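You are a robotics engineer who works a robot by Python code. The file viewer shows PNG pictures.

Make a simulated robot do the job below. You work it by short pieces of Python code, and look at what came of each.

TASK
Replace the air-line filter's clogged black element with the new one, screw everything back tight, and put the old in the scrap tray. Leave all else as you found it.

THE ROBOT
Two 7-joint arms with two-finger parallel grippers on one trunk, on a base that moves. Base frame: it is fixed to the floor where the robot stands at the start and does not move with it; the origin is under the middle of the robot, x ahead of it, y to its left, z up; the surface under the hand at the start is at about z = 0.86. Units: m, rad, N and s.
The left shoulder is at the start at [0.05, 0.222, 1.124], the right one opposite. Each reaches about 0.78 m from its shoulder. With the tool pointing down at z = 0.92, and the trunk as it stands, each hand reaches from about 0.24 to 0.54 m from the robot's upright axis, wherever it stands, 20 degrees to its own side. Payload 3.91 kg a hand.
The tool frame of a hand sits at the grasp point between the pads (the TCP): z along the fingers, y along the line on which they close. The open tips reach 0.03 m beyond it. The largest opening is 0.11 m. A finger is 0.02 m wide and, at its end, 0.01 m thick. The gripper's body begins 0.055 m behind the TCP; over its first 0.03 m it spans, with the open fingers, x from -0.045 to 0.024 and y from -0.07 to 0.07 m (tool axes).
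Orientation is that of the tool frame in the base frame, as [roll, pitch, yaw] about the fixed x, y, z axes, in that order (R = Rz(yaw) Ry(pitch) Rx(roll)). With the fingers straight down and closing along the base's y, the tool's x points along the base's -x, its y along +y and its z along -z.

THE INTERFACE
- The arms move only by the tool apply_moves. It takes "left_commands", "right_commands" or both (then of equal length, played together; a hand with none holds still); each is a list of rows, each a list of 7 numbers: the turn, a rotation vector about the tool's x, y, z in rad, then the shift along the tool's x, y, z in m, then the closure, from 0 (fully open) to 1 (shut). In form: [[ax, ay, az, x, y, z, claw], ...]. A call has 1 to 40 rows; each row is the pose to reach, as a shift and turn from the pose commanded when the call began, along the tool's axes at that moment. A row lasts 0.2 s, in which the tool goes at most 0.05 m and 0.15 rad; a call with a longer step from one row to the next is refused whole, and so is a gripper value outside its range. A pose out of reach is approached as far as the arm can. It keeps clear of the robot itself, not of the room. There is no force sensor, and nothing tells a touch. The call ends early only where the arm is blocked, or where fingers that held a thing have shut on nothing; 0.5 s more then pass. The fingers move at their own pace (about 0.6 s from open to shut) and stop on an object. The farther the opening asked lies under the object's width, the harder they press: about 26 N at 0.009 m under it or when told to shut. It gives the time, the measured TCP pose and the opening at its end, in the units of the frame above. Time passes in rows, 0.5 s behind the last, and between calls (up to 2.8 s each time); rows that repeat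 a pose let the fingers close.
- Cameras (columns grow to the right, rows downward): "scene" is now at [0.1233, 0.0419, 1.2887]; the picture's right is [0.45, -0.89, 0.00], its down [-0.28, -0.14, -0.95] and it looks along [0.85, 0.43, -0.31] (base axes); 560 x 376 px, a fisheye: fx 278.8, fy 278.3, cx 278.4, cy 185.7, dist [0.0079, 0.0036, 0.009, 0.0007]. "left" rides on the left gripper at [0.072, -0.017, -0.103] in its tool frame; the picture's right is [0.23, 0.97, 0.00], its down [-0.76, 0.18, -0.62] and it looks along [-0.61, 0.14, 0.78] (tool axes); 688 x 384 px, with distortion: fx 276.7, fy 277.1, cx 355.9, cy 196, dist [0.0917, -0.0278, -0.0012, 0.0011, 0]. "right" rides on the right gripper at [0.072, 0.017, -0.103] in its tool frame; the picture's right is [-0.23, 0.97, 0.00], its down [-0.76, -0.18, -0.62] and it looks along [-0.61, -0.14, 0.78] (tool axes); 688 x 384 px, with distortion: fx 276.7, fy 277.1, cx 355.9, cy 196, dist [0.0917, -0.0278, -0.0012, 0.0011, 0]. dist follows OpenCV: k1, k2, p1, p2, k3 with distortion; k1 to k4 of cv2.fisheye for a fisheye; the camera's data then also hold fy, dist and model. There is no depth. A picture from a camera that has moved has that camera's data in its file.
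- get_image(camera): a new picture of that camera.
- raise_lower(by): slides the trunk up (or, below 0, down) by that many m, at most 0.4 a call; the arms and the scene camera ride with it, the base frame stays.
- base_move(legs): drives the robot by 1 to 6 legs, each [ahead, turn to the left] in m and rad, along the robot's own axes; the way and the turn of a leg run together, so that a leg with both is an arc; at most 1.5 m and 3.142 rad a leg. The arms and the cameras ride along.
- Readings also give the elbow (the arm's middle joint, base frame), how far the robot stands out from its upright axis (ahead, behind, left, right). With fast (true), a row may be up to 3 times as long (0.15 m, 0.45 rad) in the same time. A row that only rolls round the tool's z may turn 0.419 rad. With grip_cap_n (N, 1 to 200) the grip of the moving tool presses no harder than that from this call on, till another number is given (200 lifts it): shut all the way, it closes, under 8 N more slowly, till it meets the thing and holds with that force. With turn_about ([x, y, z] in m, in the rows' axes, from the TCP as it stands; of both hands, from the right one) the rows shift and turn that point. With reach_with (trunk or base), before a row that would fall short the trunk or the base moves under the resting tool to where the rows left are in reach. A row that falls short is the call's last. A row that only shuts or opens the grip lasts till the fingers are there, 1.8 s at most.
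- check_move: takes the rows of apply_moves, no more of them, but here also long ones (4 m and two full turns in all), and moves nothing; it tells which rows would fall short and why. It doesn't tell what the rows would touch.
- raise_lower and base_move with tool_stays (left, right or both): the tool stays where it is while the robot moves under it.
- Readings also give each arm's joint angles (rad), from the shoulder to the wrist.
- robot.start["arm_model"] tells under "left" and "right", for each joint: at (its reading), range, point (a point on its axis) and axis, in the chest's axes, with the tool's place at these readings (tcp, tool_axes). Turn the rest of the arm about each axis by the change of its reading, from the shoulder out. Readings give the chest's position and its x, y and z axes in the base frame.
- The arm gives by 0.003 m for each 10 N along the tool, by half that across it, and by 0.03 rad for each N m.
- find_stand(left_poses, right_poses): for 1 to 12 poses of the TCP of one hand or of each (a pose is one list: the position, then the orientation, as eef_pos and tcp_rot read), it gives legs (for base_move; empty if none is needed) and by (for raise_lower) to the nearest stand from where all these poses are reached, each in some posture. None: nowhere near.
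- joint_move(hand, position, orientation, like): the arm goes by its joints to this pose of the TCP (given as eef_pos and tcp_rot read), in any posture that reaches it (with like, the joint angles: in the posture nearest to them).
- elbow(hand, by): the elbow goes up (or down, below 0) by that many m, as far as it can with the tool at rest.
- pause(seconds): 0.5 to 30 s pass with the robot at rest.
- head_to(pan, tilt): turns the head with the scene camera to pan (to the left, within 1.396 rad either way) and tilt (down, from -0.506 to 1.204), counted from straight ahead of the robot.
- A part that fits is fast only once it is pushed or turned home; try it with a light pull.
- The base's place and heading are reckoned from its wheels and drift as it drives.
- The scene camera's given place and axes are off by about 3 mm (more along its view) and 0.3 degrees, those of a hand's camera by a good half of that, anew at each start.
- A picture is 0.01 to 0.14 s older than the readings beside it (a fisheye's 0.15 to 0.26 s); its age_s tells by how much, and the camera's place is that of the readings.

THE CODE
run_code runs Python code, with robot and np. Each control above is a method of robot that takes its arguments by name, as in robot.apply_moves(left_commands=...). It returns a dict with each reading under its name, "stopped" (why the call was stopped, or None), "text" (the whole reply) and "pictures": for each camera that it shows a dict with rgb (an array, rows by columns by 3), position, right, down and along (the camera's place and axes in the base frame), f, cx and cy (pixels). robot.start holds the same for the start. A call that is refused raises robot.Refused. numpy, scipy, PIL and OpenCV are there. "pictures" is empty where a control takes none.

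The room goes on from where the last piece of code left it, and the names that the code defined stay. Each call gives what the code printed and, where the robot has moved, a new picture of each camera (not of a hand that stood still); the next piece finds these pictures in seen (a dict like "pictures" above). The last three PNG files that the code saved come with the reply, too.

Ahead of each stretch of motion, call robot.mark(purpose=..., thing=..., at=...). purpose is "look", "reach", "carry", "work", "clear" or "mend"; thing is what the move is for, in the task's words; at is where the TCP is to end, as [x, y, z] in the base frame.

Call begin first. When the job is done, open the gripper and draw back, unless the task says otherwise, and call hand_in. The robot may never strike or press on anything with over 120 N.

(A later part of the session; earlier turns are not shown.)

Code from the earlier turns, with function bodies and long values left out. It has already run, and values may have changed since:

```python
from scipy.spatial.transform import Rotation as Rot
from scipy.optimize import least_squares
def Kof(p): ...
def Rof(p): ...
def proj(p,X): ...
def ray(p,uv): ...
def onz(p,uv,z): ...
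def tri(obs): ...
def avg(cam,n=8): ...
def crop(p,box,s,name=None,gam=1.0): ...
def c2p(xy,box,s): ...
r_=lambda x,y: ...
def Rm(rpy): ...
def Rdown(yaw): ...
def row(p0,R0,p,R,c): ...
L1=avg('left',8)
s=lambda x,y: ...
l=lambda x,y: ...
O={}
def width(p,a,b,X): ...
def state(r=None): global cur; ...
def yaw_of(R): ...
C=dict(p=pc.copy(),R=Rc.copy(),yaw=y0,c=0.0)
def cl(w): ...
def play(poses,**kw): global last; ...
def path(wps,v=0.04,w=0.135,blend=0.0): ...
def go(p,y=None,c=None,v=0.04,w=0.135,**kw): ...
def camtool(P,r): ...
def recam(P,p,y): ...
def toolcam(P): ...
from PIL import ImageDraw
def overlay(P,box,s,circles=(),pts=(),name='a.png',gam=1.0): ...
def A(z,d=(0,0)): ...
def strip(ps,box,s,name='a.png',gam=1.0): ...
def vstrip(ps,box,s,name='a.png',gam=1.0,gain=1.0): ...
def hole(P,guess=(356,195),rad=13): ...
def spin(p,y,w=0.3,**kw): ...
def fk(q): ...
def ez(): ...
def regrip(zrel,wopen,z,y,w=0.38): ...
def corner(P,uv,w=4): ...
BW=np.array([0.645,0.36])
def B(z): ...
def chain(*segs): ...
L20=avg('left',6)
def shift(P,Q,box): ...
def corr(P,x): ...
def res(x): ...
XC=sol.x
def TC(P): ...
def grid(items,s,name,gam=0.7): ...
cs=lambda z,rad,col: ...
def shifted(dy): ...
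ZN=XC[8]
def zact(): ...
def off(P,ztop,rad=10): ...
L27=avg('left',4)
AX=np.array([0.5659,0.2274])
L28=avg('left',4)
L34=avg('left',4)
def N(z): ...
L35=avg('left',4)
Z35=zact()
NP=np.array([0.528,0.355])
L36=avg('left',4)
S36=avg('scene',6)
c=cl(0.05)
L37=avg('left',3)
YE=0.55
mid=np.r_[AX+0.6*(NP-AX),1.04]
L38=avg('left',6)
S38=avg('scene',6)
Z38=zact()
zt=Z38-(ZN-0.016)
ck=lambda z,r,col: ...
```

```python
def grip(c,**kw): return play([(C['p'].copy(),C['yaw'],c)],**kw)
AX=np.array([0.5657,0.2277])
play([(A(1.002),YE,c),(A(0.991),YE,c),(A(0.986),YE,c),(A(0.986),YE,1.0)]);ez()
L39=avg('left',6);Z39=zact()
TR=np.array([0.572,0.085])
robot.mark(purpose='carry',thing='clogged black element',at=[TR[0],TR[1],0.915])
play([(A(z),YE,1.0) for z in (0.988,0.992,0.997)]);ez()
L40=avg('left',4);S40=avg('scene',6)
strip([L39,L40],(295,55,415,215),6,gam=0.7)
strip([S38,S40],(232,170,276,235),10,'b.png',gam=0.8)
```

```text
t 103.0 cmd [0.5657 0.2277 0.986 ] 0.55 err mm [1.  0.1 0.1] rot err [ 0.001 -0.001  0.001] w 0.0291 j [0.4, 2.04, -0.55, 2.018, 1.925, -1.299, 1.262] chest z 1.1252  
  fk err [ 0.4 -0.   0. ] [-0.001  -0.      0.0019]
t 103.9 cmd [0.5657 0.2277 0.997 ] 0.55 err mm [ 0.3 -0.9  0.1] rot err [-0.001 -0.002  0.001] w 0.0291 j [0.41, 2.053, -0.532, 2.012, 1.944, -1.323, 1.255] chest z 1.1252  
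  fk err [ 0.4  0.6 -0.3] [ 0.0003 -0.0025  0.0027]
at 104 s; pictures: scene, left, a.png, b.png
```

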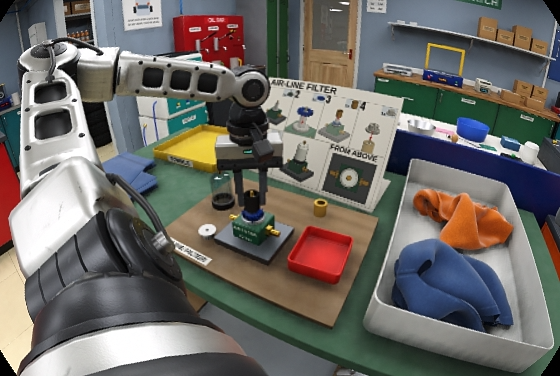

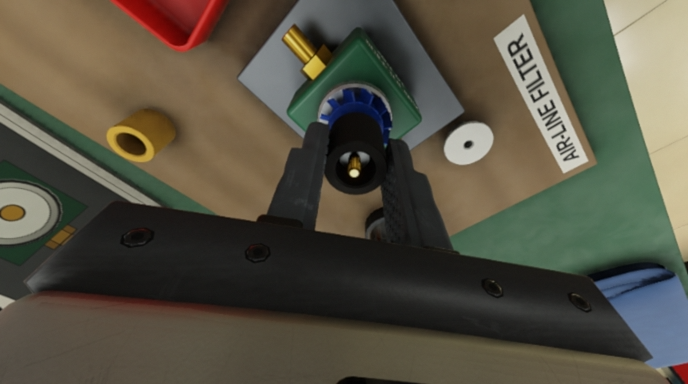

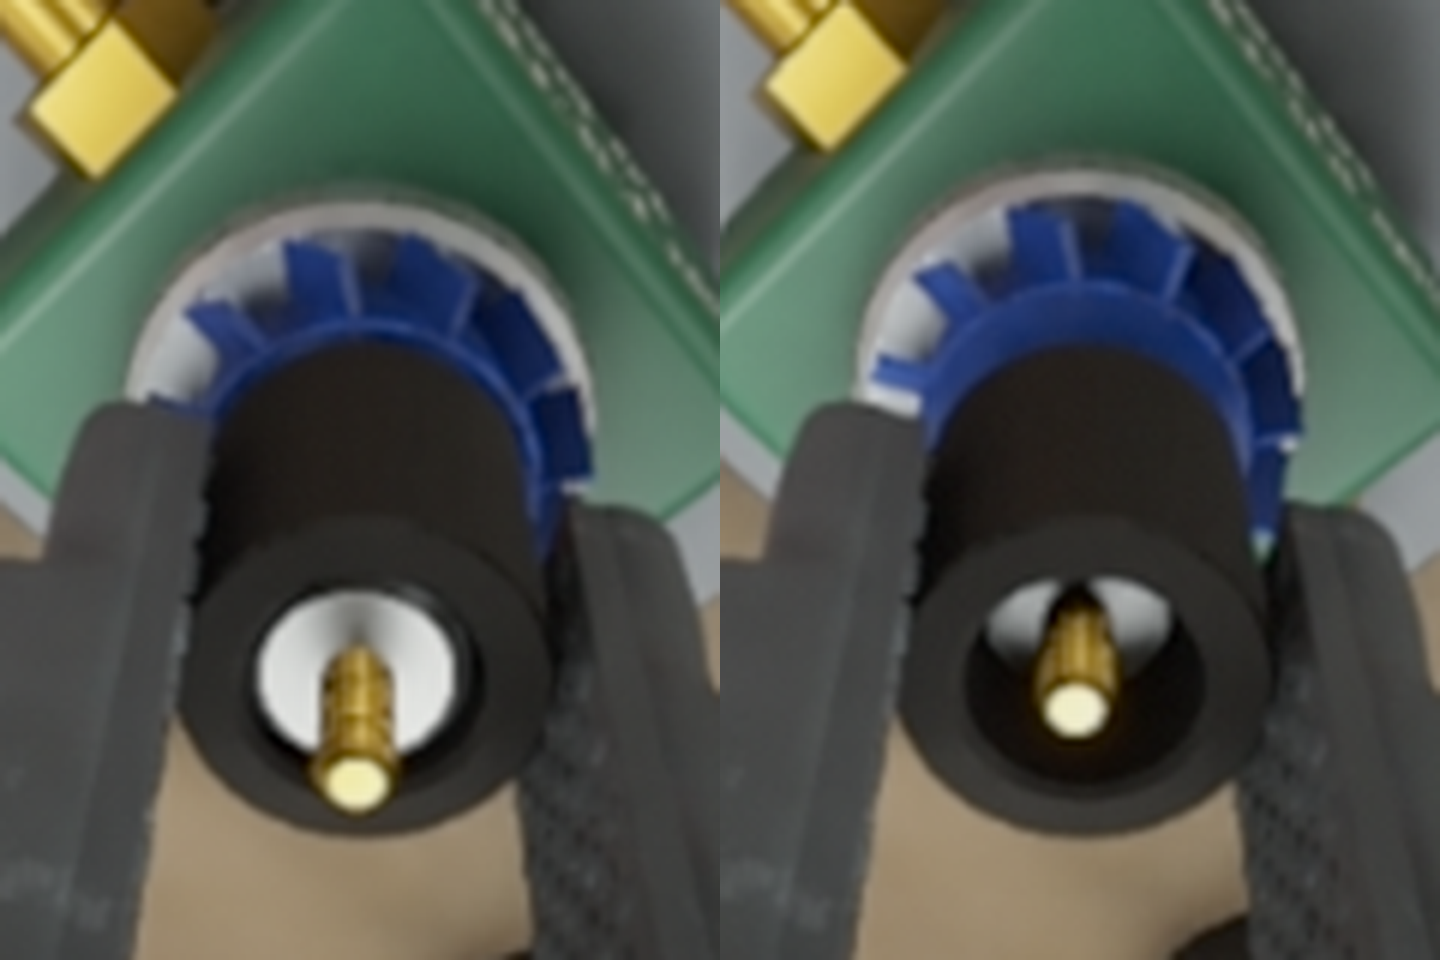

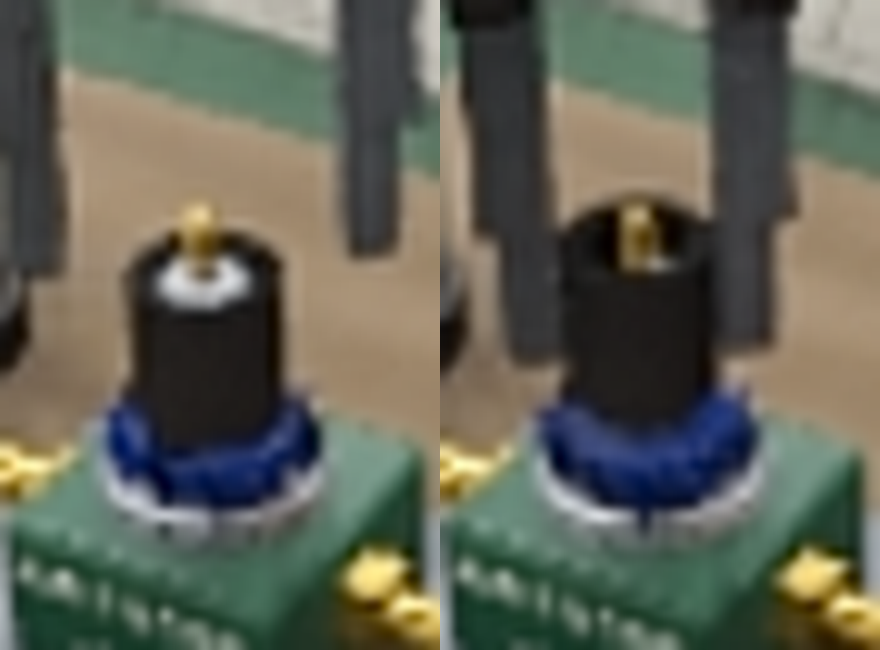

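```python
cc=[onz(L1,c2p(uv,(310,0),4.5),0.897) for uv in [(33,295),(390,160),(460,550),(160,640)]]
TR=np.mean(cc,0)[:2];print(np.array(cc),TR)
def TT(z): return np.array([TR[0],TR[1],z])
robot.mark(purpose='carry',thing='clogged black element',at=list(TT(0.915)))
rows=[(A(z),YE,1.0) for z in (1.003,1.011,1.02,1.032)]
sv=dict(C);C.update(p=A(1.032))
yT=0.0
rows+=path([(A(1.055),YE,1),(np.r_[AX+0.6*(TR-AX),1.05],0.3,1),(TT(0.99),0.1,1),(TT(0.927),yT,1)],v=0.03,blend=0.6);C.update(sv)
rows+=[(TT(0.920),yT,1),(TT(0.9165),yT,1),(TT(0.914),yT,1)]
play(rows);ez()
L41=avg('left',4);S41=avg('scene',8)
crop(S41,(190,150,370,290),6,'b.png')
```

```text
[[0.5153 0.0337 0.897 ]
 [0.5137 0.1317 0.897 ]
 [0.6206 0.1317 0.897 ]
 [0.6217 0.0339 0.897 ]] [0.5678 0.0827]
t 107.8 cmd [0.5678 0.0827 0.914 ] 0.0 err mm [-0.  -1.1  3.2] rot err [0.003 0.002 0.001] w 0.0291 j [-0.592, 2.166, 0.26, 2.032, 1.88, -1.012, 1.159] chest z 1.1241  
  fk err [ 1.5 -1.6  3.7] [0.0007 0.003  0.0024]
at 108 s; pictures: scene, left, b.png
```

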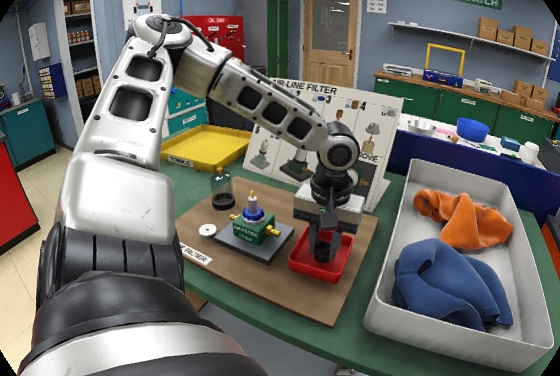

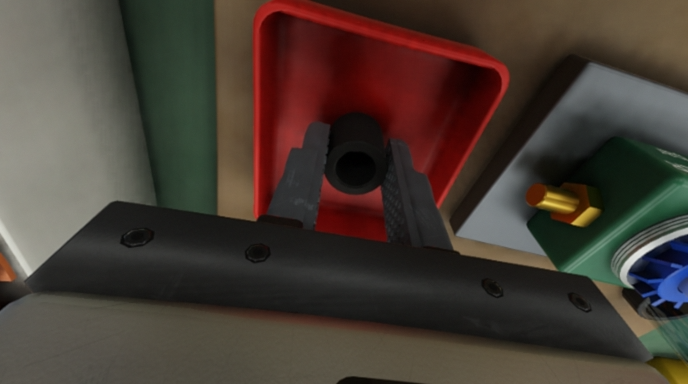

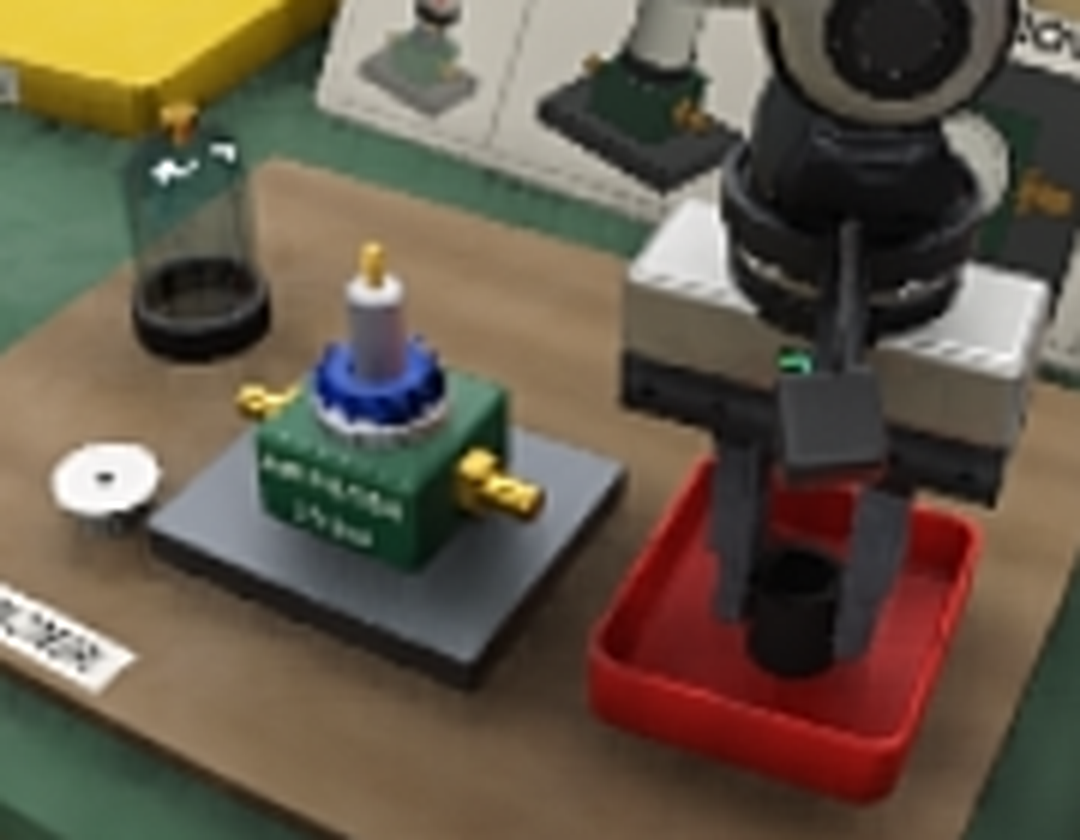

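```python
E,rs=tri([(corr(P,XC),np.array(uv)) for P,uv in [(L38,(145,134)),(L40,(130.5,143)),(L27,(488,207)),(L35,(338,224)),(L20,c2p((239,778),(280,20),4)),O['new'][1]]]);print(E,rs)
def EE(z): return np.array([E[0],E[1],z])
c=cl(0.05);yE=-0.5
chk=robot.check_move(left_commands=[row(C['p'],C['R'],p,Rdown(yy),c) for p,yy in [(TT(0.96),0),(EE(0.96),yE),(EE(0.91),yE),(EE(1.0),yE),(A(1.05),-1.0)]])['text'];print(chk)
robot.mark(purpose='clear',thing='clogged black element',at=list(TT(0.96)))
play([(TT(0.917),yT,1),(TT(0.917),yT,c)])
if last['left_grip_width']>0.045 and 'every row' in chk:
    robot.mark(purpose='reach',thing='new element',at=list(EE(0.912)))
    play(path([(TT(0.97),-0.05,c),(EE(0.97),yE+0.03,c),(EE(0.94),yE,c)],v=0.035,blend=0.8));ez()
    L42=avg('left',6);Z42=zact();zt=Z42-E[2]
    overlay(TC(L42),(280,50,430,200),6,[ck(zt,.0148,'red'),ck(zt,.0093,'red'),ck(zt+.032,.0148,'cyan')],gam=0.8)
```

```text
[0.7089 0.1298 0.9038] [array([-0.1,  0.6]), array([ 2.1, -0.2]), array([0.2, 1. ]), array([ 0.3, -0.4]), array([-0. ,  0.3]), array([-0.5, -0.1])]
every row is in reach
t 108.4 cmd [0.5678 0.0827 0.917 ] 0.0 err mm [-1.3 -0.8  0.1] rot err [0.003 0.002 0.001] w 0.0502 j [-0.586, 2.162, 0.255, 2.037, 1.876, -1.014, 1.161] chest z 1.124  
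t 110.5 cmd [0.7089 0.1298 0.94  ] -0.5 err mm [ 0.  -0.4 -0.8] rot err [ 0.003 -0.    -0.002] w 0.0502 j [-0.866, 2.183, 0.464, 1.384, 2.07, -1.197, 0.138] chest z 1.124  
  fk err [ 1.3  0.3 -0.3] [ 0.0039 -0.0005 -0.002 ]
at 110 s; pictures: scene, left, a.png
```

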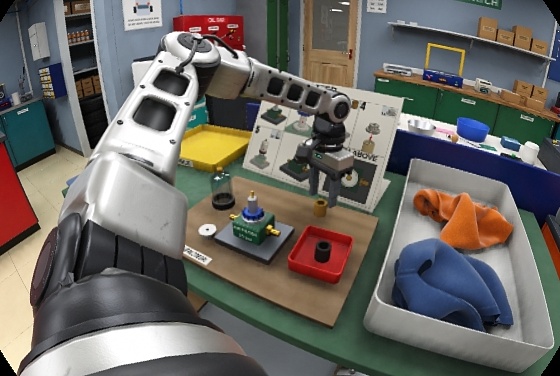

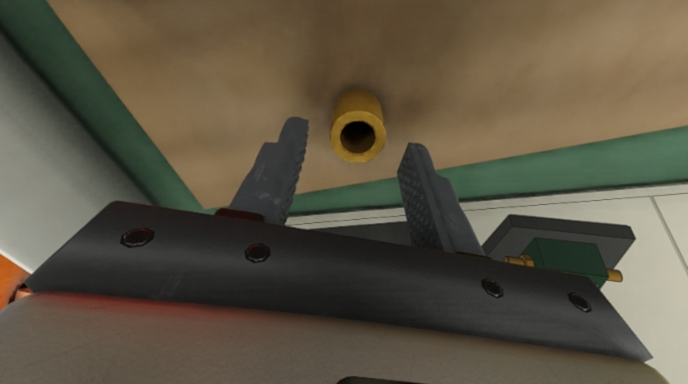

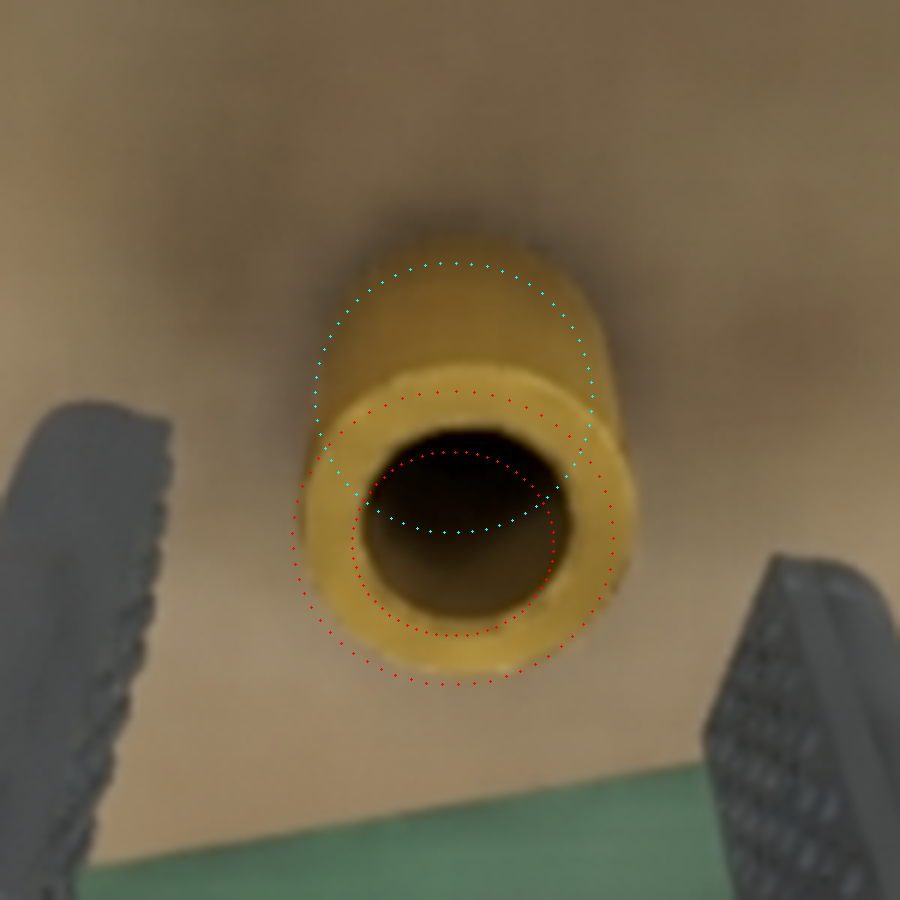

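```python
from scipy.ndimage import map_coordinates, gaussian_filter
def edgepts(P,c,r,angs=None,rng=3.0,sign=0,chan=None,basis=None):
    a=np.linspace(0,2*np.pi,72,endpoint=False) if angs is None else np.radians(angs)
    e1,e2=(np.array([1.,0,0]),np.array([0,1.,0])) if basis is None else basis
    dirs=np.cos(a)[:,None]*e1+np.sin(a)[:,None]*e2
    u=proj(P,np.array(c)+r*dirs);n=proj(P,np.array(c)+1.05*r*dirs)-u;n/=np.linalg.norm(n,axis=1)[:,None]
    g=P['rgb'].mean(2) if chan is None else P['rgb']@np.array(chan,float)
    g=gaussian_filter(g,0.5);t=np.arange(-rng,rng+.01,0.1);out=[]
    for ui,ni in zip(u,n):
        q=ui+t[:,None]*ni;v=map_coordinates(g,[q[:,1],q[:,0]],order=1);d=np.gradient(gaussian_filter(v,5,mode='nearest'))
        d=np.abs(d) if sign==0 else d*sign;k=np.argmax(d)
        if 1<k<len(t)-2: out.append(q[k])
    return np.array(out)
def fitc(P,c,r,free='xyr',it=2,**kw):
    c=np.array(c,float)
    for i in range(it):
        pts=edgepts(P,c,r,**kw);D=ray(P,pts)
        def un(x):
            cc=c.copy();rr=r
            for k,v in zip(free,x):
                if k=='r': rr=r+v
                else: cc['xyz'.index(k)]+=v
            return cc,rr
        def f(x):
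            cc,rr=un(x);X=P['position']+D*((cc[2]-P['position'][2])/D[:,2])[:,None];return (np.linalg.norm(X[:,:2]-cc[:2],axis=1)-rr)*1e3
        s_=least_squares(f,np.zeros(len(free)),x_scale=1e-3,loss='cauchy',f_scale=0.2);c,r=un(s_.x)
    return c,r,round(float(np.median(np.abs(s_.fun))),3),len(pts)
zt=Z38-(ZN-0.016)
print('old outer',fitc(TC(L38),[0,0.0004,zt],.0147,angs=np.arange(90,271,5),sign=1))
print('stem',fitc(TC(L38),[0,0.0004,zt+.001],.0082,angs=np.r_[np.arange(25,140,5),np.arange(220,335,5)],sign=-1,rng=2))
zt=Z39-(ZN-0.016)
print('old outer in hand',fitc(TC(L39),[0,0,zt],.0147,angs=np.arange(110,251,5),sign=1,rng=5))
for ez_ in (0.9038,0.9058):
    zt=Z42-ez_
    print('new outer',fitc(TC(L42),[0.002,0.001,zt],.015,sign=-1,chan=(0.6,0.4,-0.8),rng=4))
    print('new inner',fitc(TC(L42),[0.002,0.001,zt],.0095,sign=1,rng=4))
```

```text
old outer (array([0.0004, 0.0003, 0.0317]), np.float64(0.014823745449264233), 0.052, 37)
stem (array([0.0005, 0.0003, 0.0327]), np.float64(0.00769522743409864), 0.031, 46)
old outer in hand (array([ 0.0008, -0.0004,  0.0058]), np.float64(0.014764192753434402), 0.029, 29)
new outer (array([0.0022, 0.0005, 0.0358]), np.float64(0.01538554683655555), 0.141, 72)
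new inner (array([0.0024, 0.0004, 0.0358]), np.float64(0.009698288255922559), 0.061, 72)
new outer (array([0.0031, 0.0003, 0.0338]), np.float64(0.015166904416646898), 0.134, 72)
new inner (array([0.0033, 0.0001, 0.0338]), np.float64(0.009556889250261715), 0.059, 72)
at 110 s; pictures: none, as the robot has not moved
```

```python
E[:2]+=(C['R']@np.array([0.0031,0.0005,0]))[:2];E[2]=0.906
play([(EE(0.93),yE,c),(EE(0.917),yE,c),(EE(0.912),yE,c),(EE(0.912),yE,1.0)]);ez()
L43=avg('left',6);Z43=zact()
eh=fitc(TC(L43),[0,-0.0003,Z43-E[2]],.0095,sign=1,rng=5);print(eh,fitc(TC(L43),[0,-0.0003,Z43-E[2]],.015,sign=-1,chan=(0.6,0.4,-0.8),rng=4))
if 0.026<last['left_grip_width']<0.032:
    robot.mark(purpose='carry',thing='new element',at=list(A(0.986)))
    yI=-1.0
    play(path([(EE(0.96),yE,1),(np.r_[AX+0.45*(E[:2]-AX),1.05],-0.8,1),(A(1.052),yI,1),(A(1.036),yI,1)],v=0.03,blend=0.7));ez()
    L44=avg('left',6);Z44=zact();S44=avg('scene',8)
    strip([L43,L44],(295,35,415,215),6,gam=0.8)
    crop(S44,(225,150,285,235),11,'b.png')
```

```text
t 112.1 cmd [0.7064 0.1317 0.912 ] -0.5 err mm [ 0.8 -0.1  1.4] rot err [ 0.002 -0.001 -0.002] w 0.0294 j [-0.918, 2.176, 0.459, 1.396, 2.054, -1.134, 0.147] chest z 1.124  
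  fk err [ 1.8 -0.1  2.2] [ 0.0044 -0.0031 -0.0021]
(array([-0.0002, -0.    ,  0.0079]), np.float64(0.00967166625263897), 0.096, 72) (array([-0.0002, -0.0001,  0.0079]), np.float64(0.015266606408918049), 0.234, 72)
t 115.8 cmd [0.5657 0.2277 1.036 ] -1.0 err mm [ 0.4 -1.5  0.2] rot err [ 0.002 -0.001  0.002] w 0.0294 j [-0.874, 1.447, 1.297, 1.969, 1.662, -1.988, -0.164] chest z 1.1237  
  fk err [ 1.  -1.   1.3] [ 0.001  -0.0006  0.0006]
at 116 s; pictures: scene, left, a.png, b.png
```

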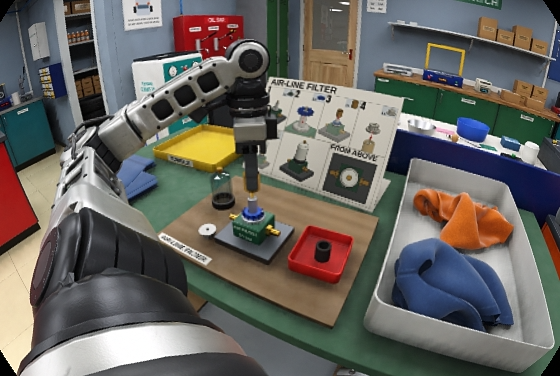

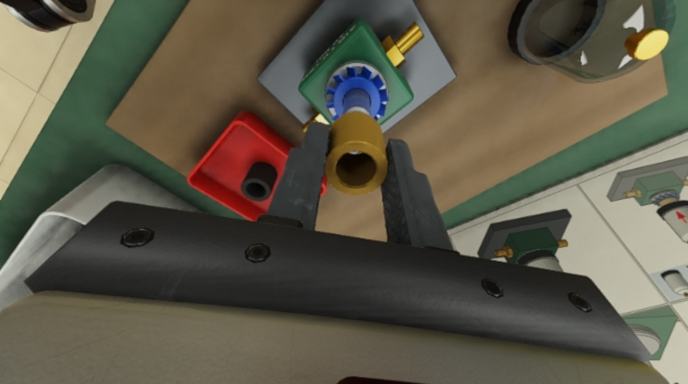

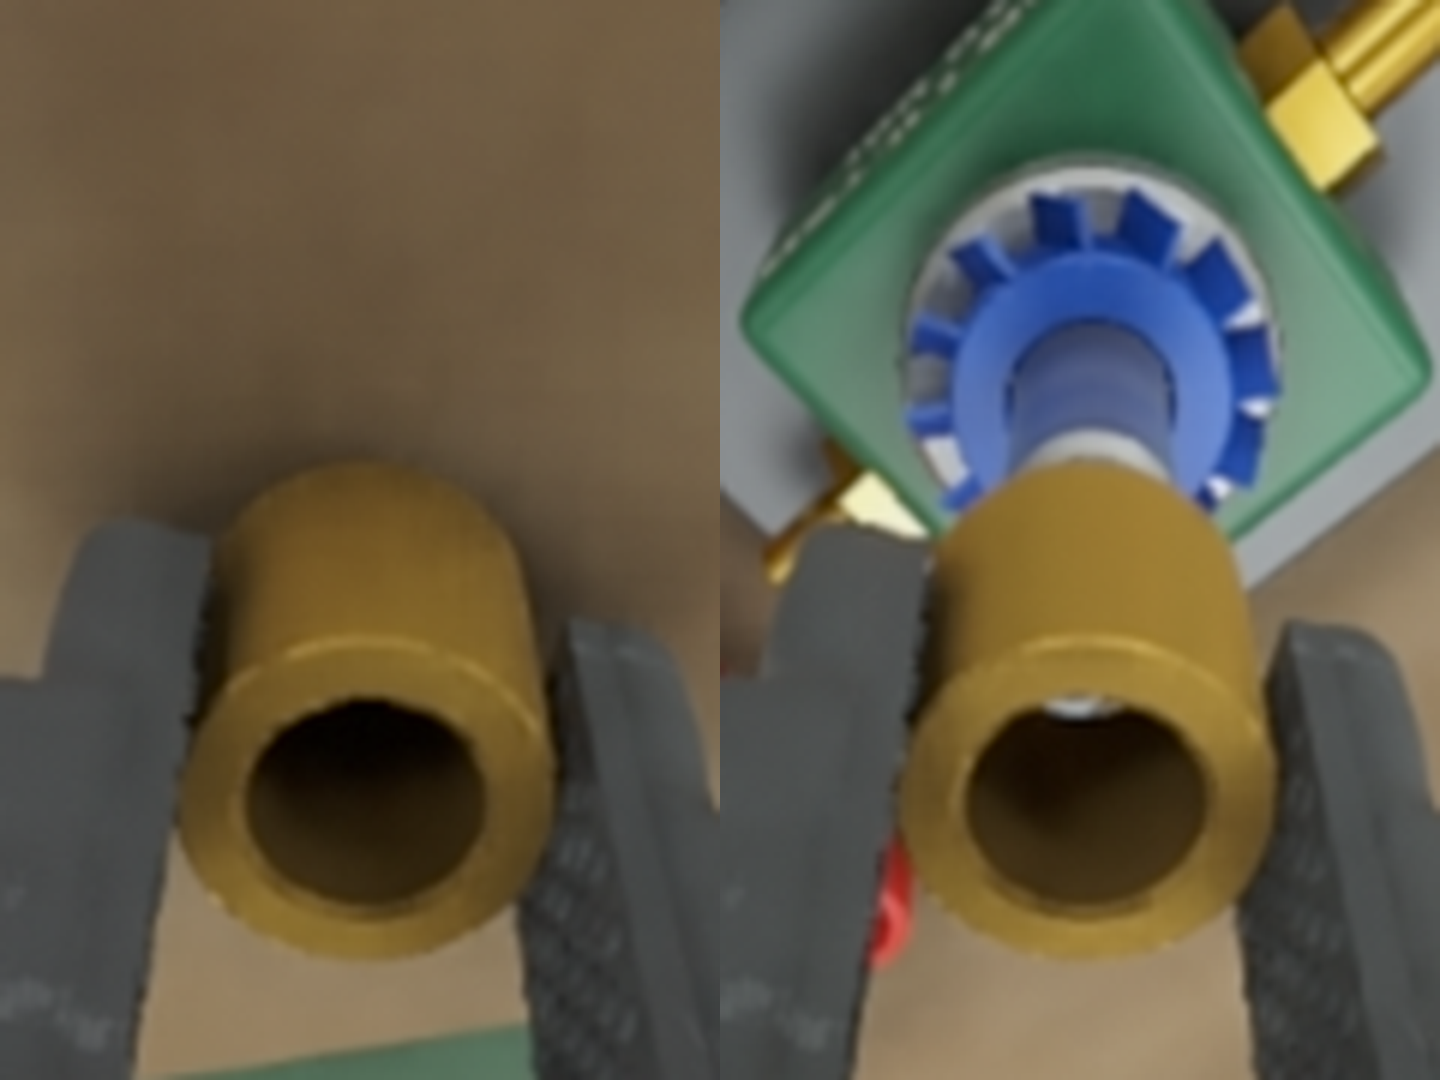

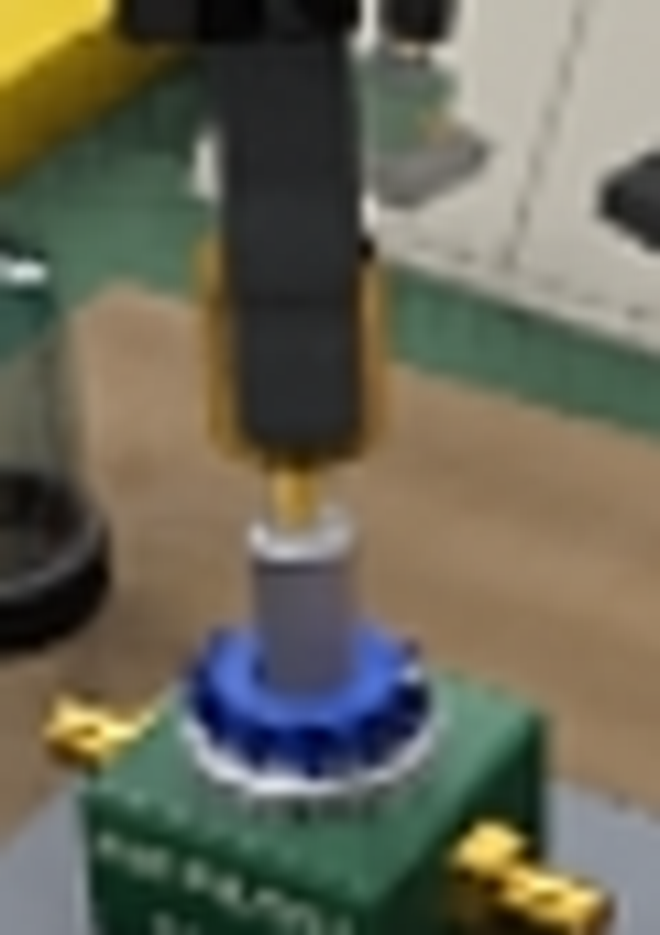

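```python
def boss(P,Z,r=0.0232,dz=0.059,x0=(0,0)):
    return fitc(TC(P),[x0[0],x0[1],Z-(ZN-dz)],r,angs=np.arange(-75,76,4),sign=-1,chan=(1,0,0),rng=3)
print(boss(L38,Z38));print(boss(L39,Z39));print(boss(L44,Z44));print(boss(L35,Z35))
zt=Z44-(ZN-0.048)
print(fitc(TC(L44),[0,0,zt],0.017,sign=-1,angs=np.arange(-120,121,4),rng=2))
overlay(TC(L44),(315,45,400,135),10,[ck(zt,.017,'red'),ck(zt,.009,'red'),ck(zt-.028,.009,'yellow'),ck(zt+.011,.0232,'cyan'),ck(.0385,.015,'green')],gam=0.8)
```

```text
(array([0.0001, 0.0004, 0.0747]), np.float64(0.023155503649361014), 0.064, 38)
(array([ 0.0005, -0.001 ,  0.0488]), np.float64(0.02319573386324849), 0.042, 38)
(array([0.0011, 0.0001, 0.0997]), np.float64(0.02307048055639711), 0.064, 38)
(array([0.0002, 0.0004, 0.1142]), np.float64(0.022691545925482514), 0.064, 38)
(array([0.0024, 0.0001, 0.0887]), np.float64(0.016119684175718695), 0.119, 59)
at 116 s; pictures: a.png
```

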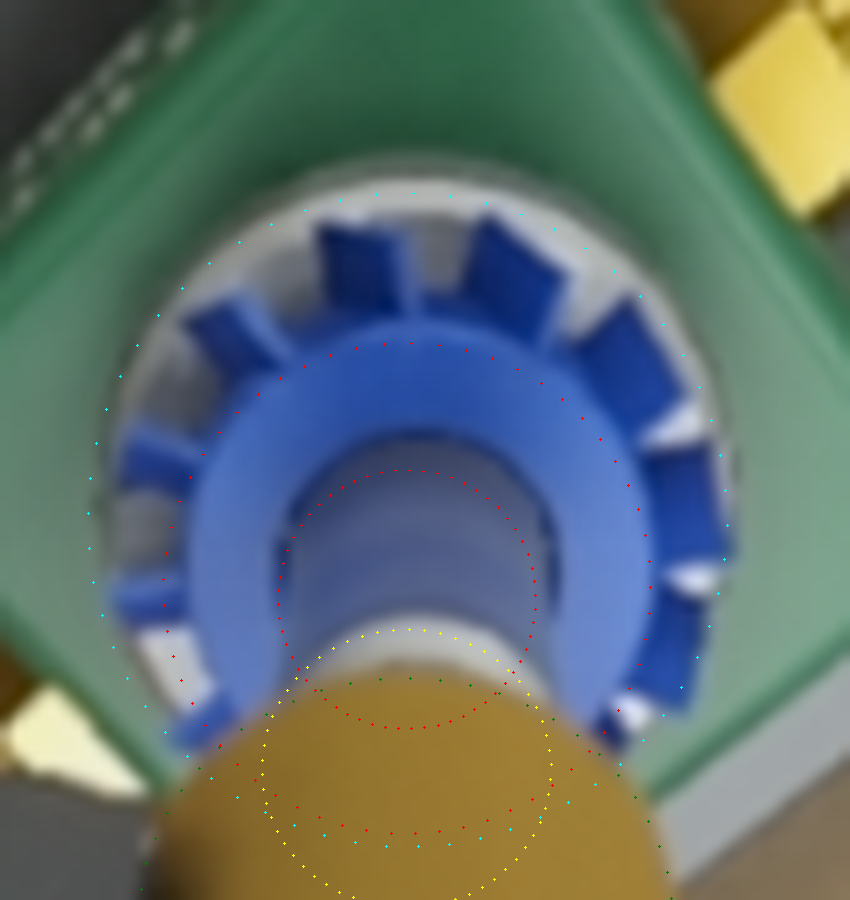

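```python
AX=AX+(C['R']@np.array([0.0005,0.0004,0]))[:2];print(AX)
play([(A(z),yI,1) for z in (1.029,1.022,1.017,1.013,1.010)]);ez()
L45=avg('left',3);print(boss(L45,zact()))
if zact()<1.013:
    play([(A(z),yI,1) for z in (1.004,0.997,0.991,0.987,0.984)]);ez()
L46=avg('left',6);Z46=zact();S46=avg('scene',6);print(Z46,boss(L46,Z46))
strip([L39,L46],(295,55,415,215),6,gam=0.7)
strip([S38,S46],(232,170,276,235),10,'b.png',gam=0.8)
```

```text
[0.5658 0.2283]
t 117.1 cmd [0.5658 0.2283 1.01  ] -1.0 err mm [ 0.4 -1.3 -1.1] rot err [ 0.002 -0.001  0.002] w 0.0294 j [-0.897, 1.41, 1.241, 1.993, 1.618, -1.92, -0.18] chest z 1.1237  
  fk err [ 1.5 -0.3  0.7] [0.0001 0.0005 0.0025]
(array([ 0.0003, -0.001 ,  0.0728]), np.float64(0.02304487534317722), 0.072, 38)
t 118.4 cmd [0.5658 0.2283 0.984 ] -1.0 err mm [1.  0.3 2.7] rot err [ 0.002 -0.002  0.002] w 0.0294 j [-0.918, 1.382, 1.189, 2.014, 1.576, -1.855, -0.19] chest z 1.1238  
  fk err [ 1.5 -0.2  3. ] [ 0.0008 -0.0029  0.002 ]
0.9869313406238643 (array([-0.    , -0.0008,  0.0496]), np.float64(0.02319632979413755), 0.054, 38)
at 118 s; pictures: scene, left, a.png, b.png
```

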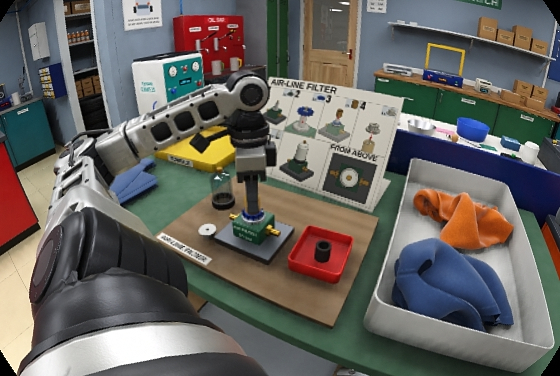

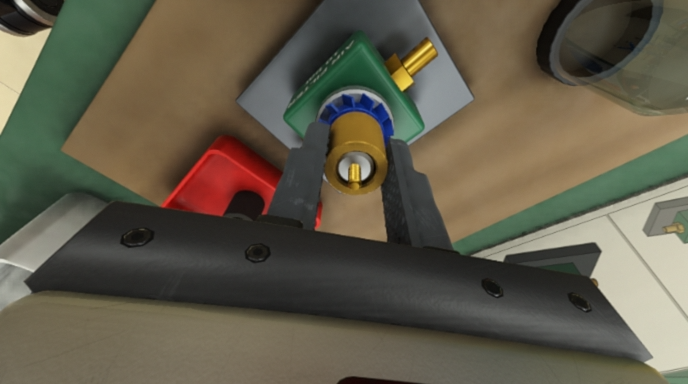

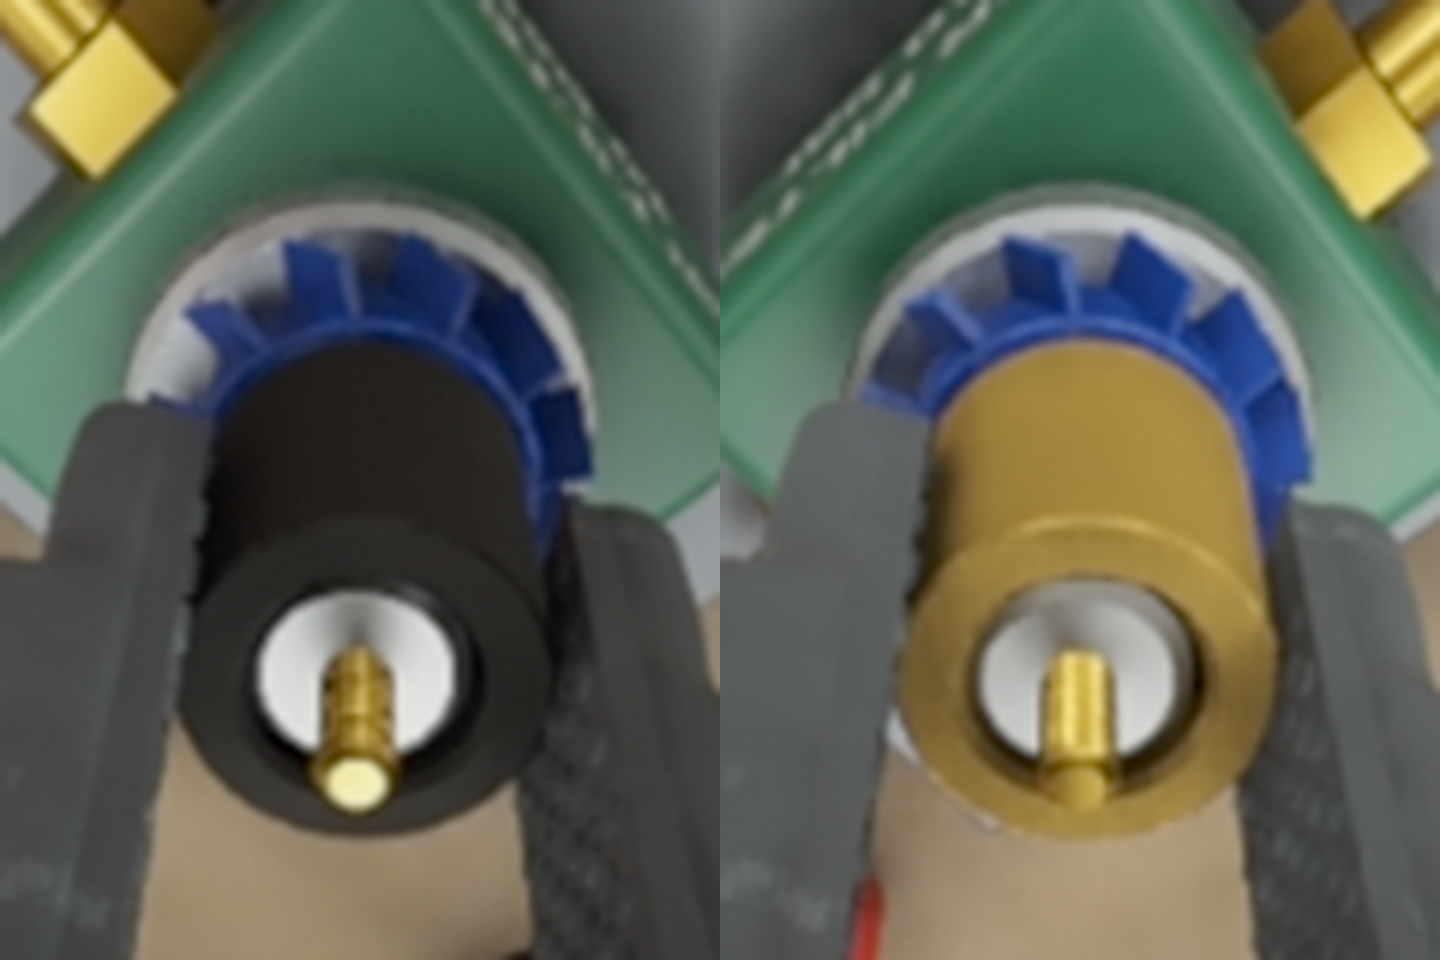

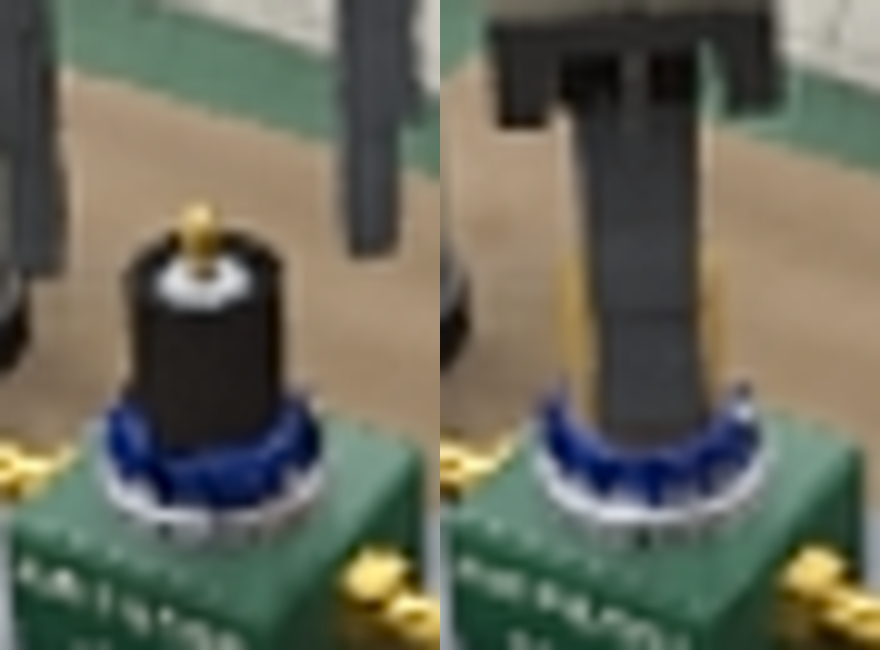

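```python
NF,rs=tri([(corr(P,XC),hole(P,uv,8)[:2]) for P,uv in [(L37,(299,110)),(L38,(463,136)),(L40,(468,145))]]);print(NF,rs)
for P,uv in [(L37,(299,110)),(L38,(463,136)),(L40,(468,145))]: print(onz(corr(P,XC),hole(P,uv,8)[:2],0.8898))
print('plate NL',tri([(corr(P,XC),np.array(uv)) for P,uv in [(L38,(459.5,103.5)),(L40,(464,112)),(L46,(473,97)),(L44,(456,76)),(L36,(225,104))]]))
print('plate FL',tri([(corr(P,XC),np.array(uv)) for P,uv in [(L38,(358.5,178)),(L35,(441,101)),(L34,(449,116)),(L28,(254,104))]]))
box=(185,30,305,230);s=5
im=crop(S46,box,s,gam=0.6);d=ImageDraw.Draw(im)
p=A(Z46);R=C['R']
f=lambda X:(proj(S46,p+np.array(X)@R.T)+.5-np.array(box[:2]))*s-.5
for x in np.arange(-0.08,0.121,0.02):
    u=f([[x,0,z] for z in np.linspace(-0.24,0.04,15)]);d.line([tuple(q) for q in u],fill=(255,255,0) if abs(x)>1e-6 else 'red');d.text(tuple(u[-1]),'%d'%round(x*1e3),fill='white')
for z in np.arange(-0.24,0.041,0.02):
    u=f([[x,0,z] for x in np.linspace(-0.08,0.12,15)]);d.line([tuple(q) for q in u],fill=(255,255,0) if abs(z)>1e-6 else 'red');d.text(tuple(u[0]),'%d'%round(z*1e3),fill='red')
im.save('a.png')
crop(S46,box,s,'b.png',gam=0.6)
```

```text
[0.5283 0.3203 0.8915] [array([0.1, 0.2]), array([-0.4,  0.2]), array([ 0.6, -0.4])]
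[0.5289 0.3201 0.8898]
[0.5281 0.3216 0.8898]
[0.529  0.3215 0.8898]
plate NL (array([0.5397, 0.2813, 0.9481]), [array([-18.9,  45.3]), array([-17.4,  47.6]), array([-69.6, -85.4]), array([-61.3, -75.1]), array([-104.3,  136.3])])
plate FL (array([0.6245, 0.2877, 0.8886]), [array([-0.7, -0.6]), array([-0.1,  0.4]), array([ 0.3, -0.4]), array([-0.2,  0.9])])
at 118 s; pictures: a.png, b.png
```

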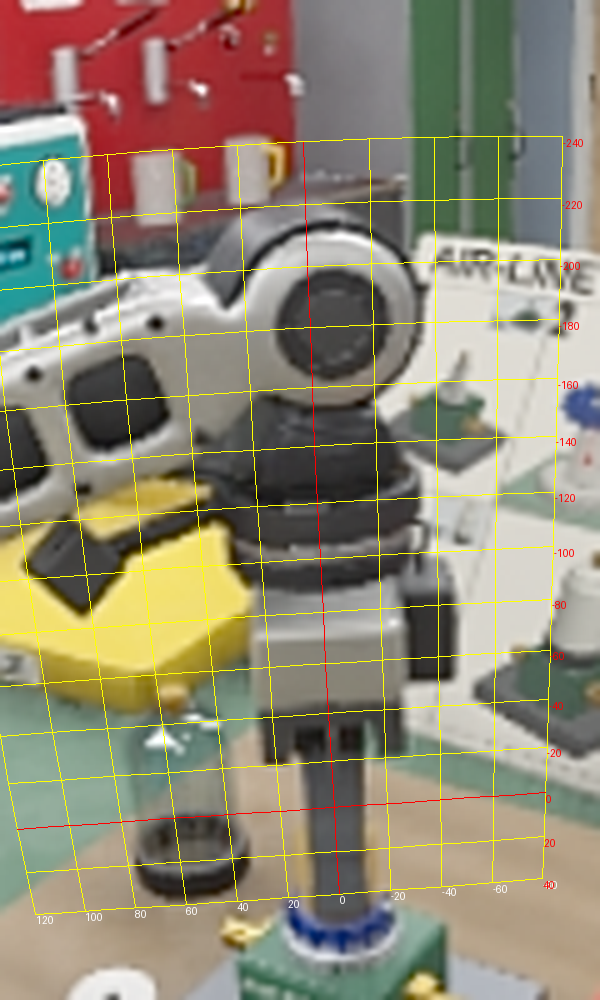

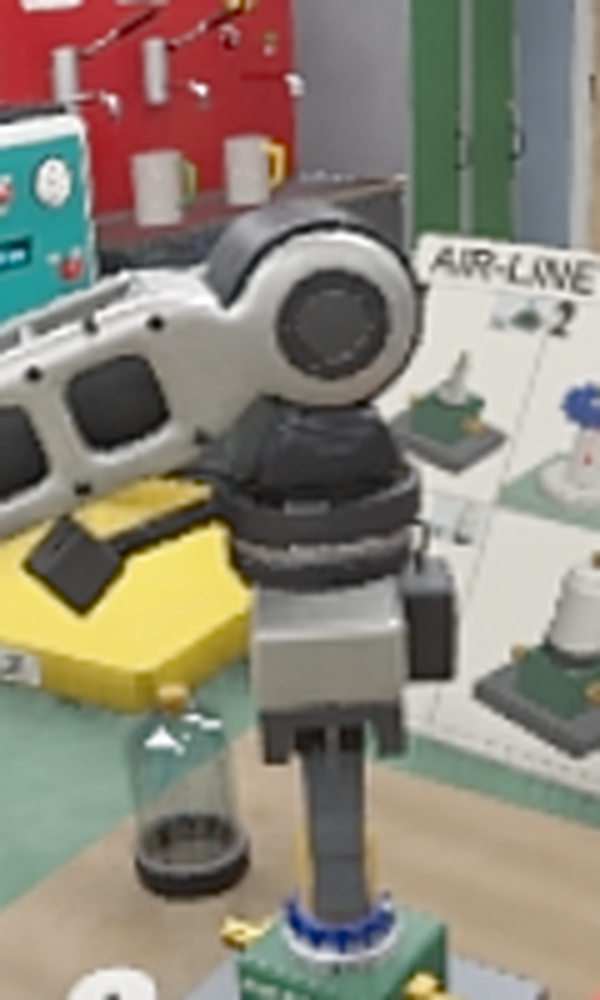

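```python
from scipy.spatial.transform import Slerp
NF=np.array([0.5287,0.3211,0.8898]);ZB=0.8738
def Rtilt(th,yaw): return Rot.from_euler('x',-np.radians(th)).as_matrix()@Rdown(yaw)
def pathR(wps,v=0.035,w=0.135,blend=0.0,start=None):
    st=(C['p'],C['R'],C['c']) if start is None else start
    W=[st]+list(wps)
    d=[max(np.linalg.norm(np.array(b[0])-a[0])/v,Rot.from_matrix(a[1].T@b[1]).magnitude()/w,1e-3) for a,b in zip(W[:-1],W[1:])]
    S_=np.r_[0,np.cumsum(d)];T_=S_[-1];n=int(np.ceil(T_+1.0));sp=np.ones(n);sp[0]=.55;sp[-1]=.45
    sl_=Slerp(S_,Rot.from_matrix([x[1] for x in W]));Pp=np.array([list(x[0])+[x[2]] for x in W]);out=[]
    for s in np.minimum(np.cumsum(sp)/sp.sum()*T_,T_):
        b=min(blend,s,T_-s);us=np.clip(s+np.linspace(-1,1,9)*b,0,T_)
        q=np.array([np.interp(us,S_,Pp[:,k]).mean() for k in range(4)]);out.append((q[:3],sl_(us).mean().as_matrix(),q[3]))
    return out
def playR(poses,**kw):
    global last
    r=robot.apply_moves(left_commands=[[float(v) for v in row(C['p'],C['R'],p,R,c)] for p,R,c in poses],**kw);last=r
    p,R,c=poses[-1];C.update(p=np.array(p,float),R=R,c=c)
    print('t',r['time'],'cmd',C['p'],'err mm',np.round((np.array(r['left_eef_pos'])-p)*1e3,1),'w',r['left_grip_width'],'j',r['left_joint angles'],'elbow',r['left_elbow'],r['stopped'] or '');ez();return r
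def boxpts(x,y,z,n=5): return np.array([[a,b,c] for a in np.linspace(*x,n) for b in np.linspace(*y,n*2) for c in np.linspace(*z,n)])
def handpts(w):
    return dict(body=np.r_[boxpts((-.025,.025),(-.075,.075),(-.11,-.055)),boxpts((-.045,-.02),(-.03,.03),(-.1,-.055)),boxpts((-.04,.04),(-.04,.04),(-.23,-.11))],
      cam=np.array([[x,y,z] for x,z in[(.083,-.093),(.099,-.113),(.062,-.11),(.078,-.13)] for y in(-.036,-.02,-.003)]),
      fing=np.r_[boxpts((-.0095,.0106),(w/2,w/2+.012),(-.055,.0265)),boxpts((-.0095,.0106),(-w/2-.012,-w/2),(-.055,.0265))])
def cyl(X,c,r,z): return np.hypot(np.maximum(np.linalg.norm(X[:,:2]-c,axis=1)-r,0),np.maximum(X[:,2]-z,0))
def bx_(X,lo,hi): return np.linalg.norm(np.maximum(np.maximum(np.array(lo)-X,X-np.array(hi)),0),axis=1)
def clear(poses):
    res={}
    for i,(p,R,c) in enumerate(poses):
        for k,X in handpts(max(0.11*(1-c),0.03)).items():
            X=p+X@R.T
            for o,dv in dict(bowl=np.minimum(cyl(X,BW,.029,.962),cyl(X,BW,.008,.975)),filt=np.minimum(cyl(X,AX,.024,.982),cyl(X,AX,.004,.994)),fbody=bx_(X,(.53,.155,0),(.60,.30,.93)),plate=bx_(X,(.507,.16,0),(.625,.295,.889)),board=bx_(X,(.43,0,0),(.79,.44,ZB)),bench=X[:,2]-0.864).items():
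                m=dv.min()
                if m<res.get((k,o),(0.03,0))[0]: res[(k,o)]=(round(float(m),4),i)
    return res
GP=np.array([0.0015,-0.0003,0.0203])
R1=Rtilt(57,-np.pi/2);R2=Rtilt(65,np.pi/2);Rm1=Rtilt(61,-np.pi/2)
print(R1)
G1=NF-[0,0,0.0015];P1=G1-R1@GP;cO=cl(0.058)
PRE=P1-0.022*R1[:,2]+[0,0,0.012]
app=pathR([(A(1.03),C['R'],cO),(np.array([0.535,0.33,1.03]),Rtilt(30,-1.35),cO),(PRE,R1,cO)],blend=0.8,start=(A(0.9865),C['R'],cO))
G2=np.array([0.525,0.35,ZB+0.0178]);P2=G2-R2@GP;UP=P2+[0,0,0.05]
seq=app+[(P1,R1,cO),(UP,Rm1,1)]+[(UP,Rtilt(61,a),1) for a in np.linspace(-1.2,np.pi/2,8)]+[(P2,R2,1)]
NP=np.array([0.525,0.3595]);fin=pathR([(P2+[0,0.005,0.035],Rtilt(58,1.57),cO),(N(0.95),Rdown(1.2),cO)],start=(P2,R2,cO),blend=0.8)+[(N(0.906),Rdown(1.2),cO)]
print(len(app),clear(app));print(clear(seq[len(app):]));print(clear(fin))
al=seq+fin[::2]+[(A(1.05),Rdown(2.0),1)]
print(robot.check_move(left_commands=[row(C['p'],C['R'],p,R,float(c)) for p,R,c in al])['text'])
```

```text
[[-0.      1.      0.    ]
 [ 0.5446  0.     -0.8387]
 [-0.8387 -0.     -0.5446]]
11 {('fing', 'filt'): (0.005, 0), ('body', 'bowl'): (0.0248, 10), ('fing', 'fbody'): (0.0264, 9), ('fing', 'board'): (0.0275, 10)}
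{('body', 'bowl'): (0.0132, 0), ('cam', 'board'): (0.022, 0), ('cam', 'bench'): (0.0151, 0), ('fing', 'fbody'): (0.0099, 0), ('fing', 'plate'): (0.0158, 0), ('fing', 'board'): (0.0035, 0), ('fing', 'bench'): (0.0133, 0), ('body', 'board'): (0.0075, 10), ('body', 'bench'): (0.0173, 10)}
{('fing', 'board'): (0.0057, 10), ('body', 'bowl'): (0.0123, 10), ('fing', 'bench'): (0.0155, 10)}
every row is in reach
at 118 s; pictures: scene
```

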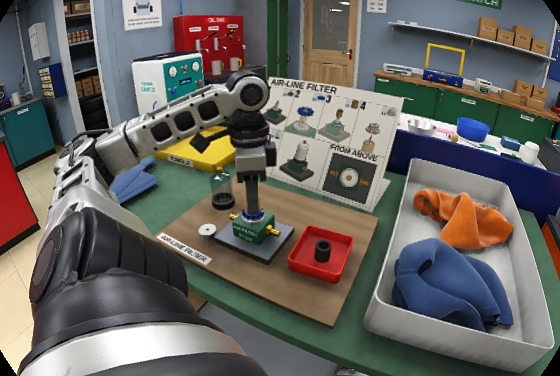

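```python
AZ=Rot.from_euler('z',np.radians(7)).as_matrix()
R1=AZ@Rtilt(57,-np.pi/2);R2=AZ@Rtilt(64,np.pi/2);Rm1=AZ@Rtilt(61,-np.pi/2)
P1=G1-R1@GP;PRE=P1-0.018*R1[:,2]+[0,0,0.008]
robot.mark(purpose='clear',thing='new element',at=list(A(1.03)))
play([(A(0.9865),yI,1),(A(0.9865),yI,cO)])
app=pathR([(A(1.032),C['R'],cO),(np.array([0.53,0.33,1.03]),AZ@Rtilt(30,-1.4),cO),(PRE,R1,cO)],blend=0.8)
print(clear(app+[(P1,R1,cO)]))
if last['left_grip_width']>0.05:
    robot.mark(purpose='mend',thing='element retaining nut',at=list(P1))
    playR(app)
    L47=avg('left',6);S47=avg('scene',6)
    crop(S47,(130,130,300,270),6,'b.png',gam=0.8)
```

```text
t 119.1 cmd [0.5658 0.2283 0.9865] -1.0 err mm [-0.2 -1.   0.5] rot err [ 0.002 -0.002  0.004] w 0.0581 j [-0.915, 1.381, 1.19, 2.016, 1.578, -1.859, -0.187] chest z 1.1237  
{('fing', 'filt'): (0.005, 0), ('fing', 'fbody'): (0.0136, 11), ('fing', 'board'): (0.0035, 11), ('body', 'bowl'): (0.022, 11), ('cam', 'board'): (0.017, 11), ('cam', 'bench'): (0.0151, 11), ('fing', 'plate'): (0.0137, 11), ('fing', 'bench'): (0.0133, 11)}
t 121.8 cmd [0.5252 0.3522 0.9184] err mm [ 0.3 -0.2  1.9] w 0.0581 j [-0.738, 0.805, 1.213, 1.443, 2.011, -1.841, -1.511] elbow [0.2393, 0.4007, 0.9782] 
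  fk err [ 0.8 -0.5  1.5] [-0.0026 -0.004  -0.0018]
at 122 s; pictures: scene, left, b.png
```

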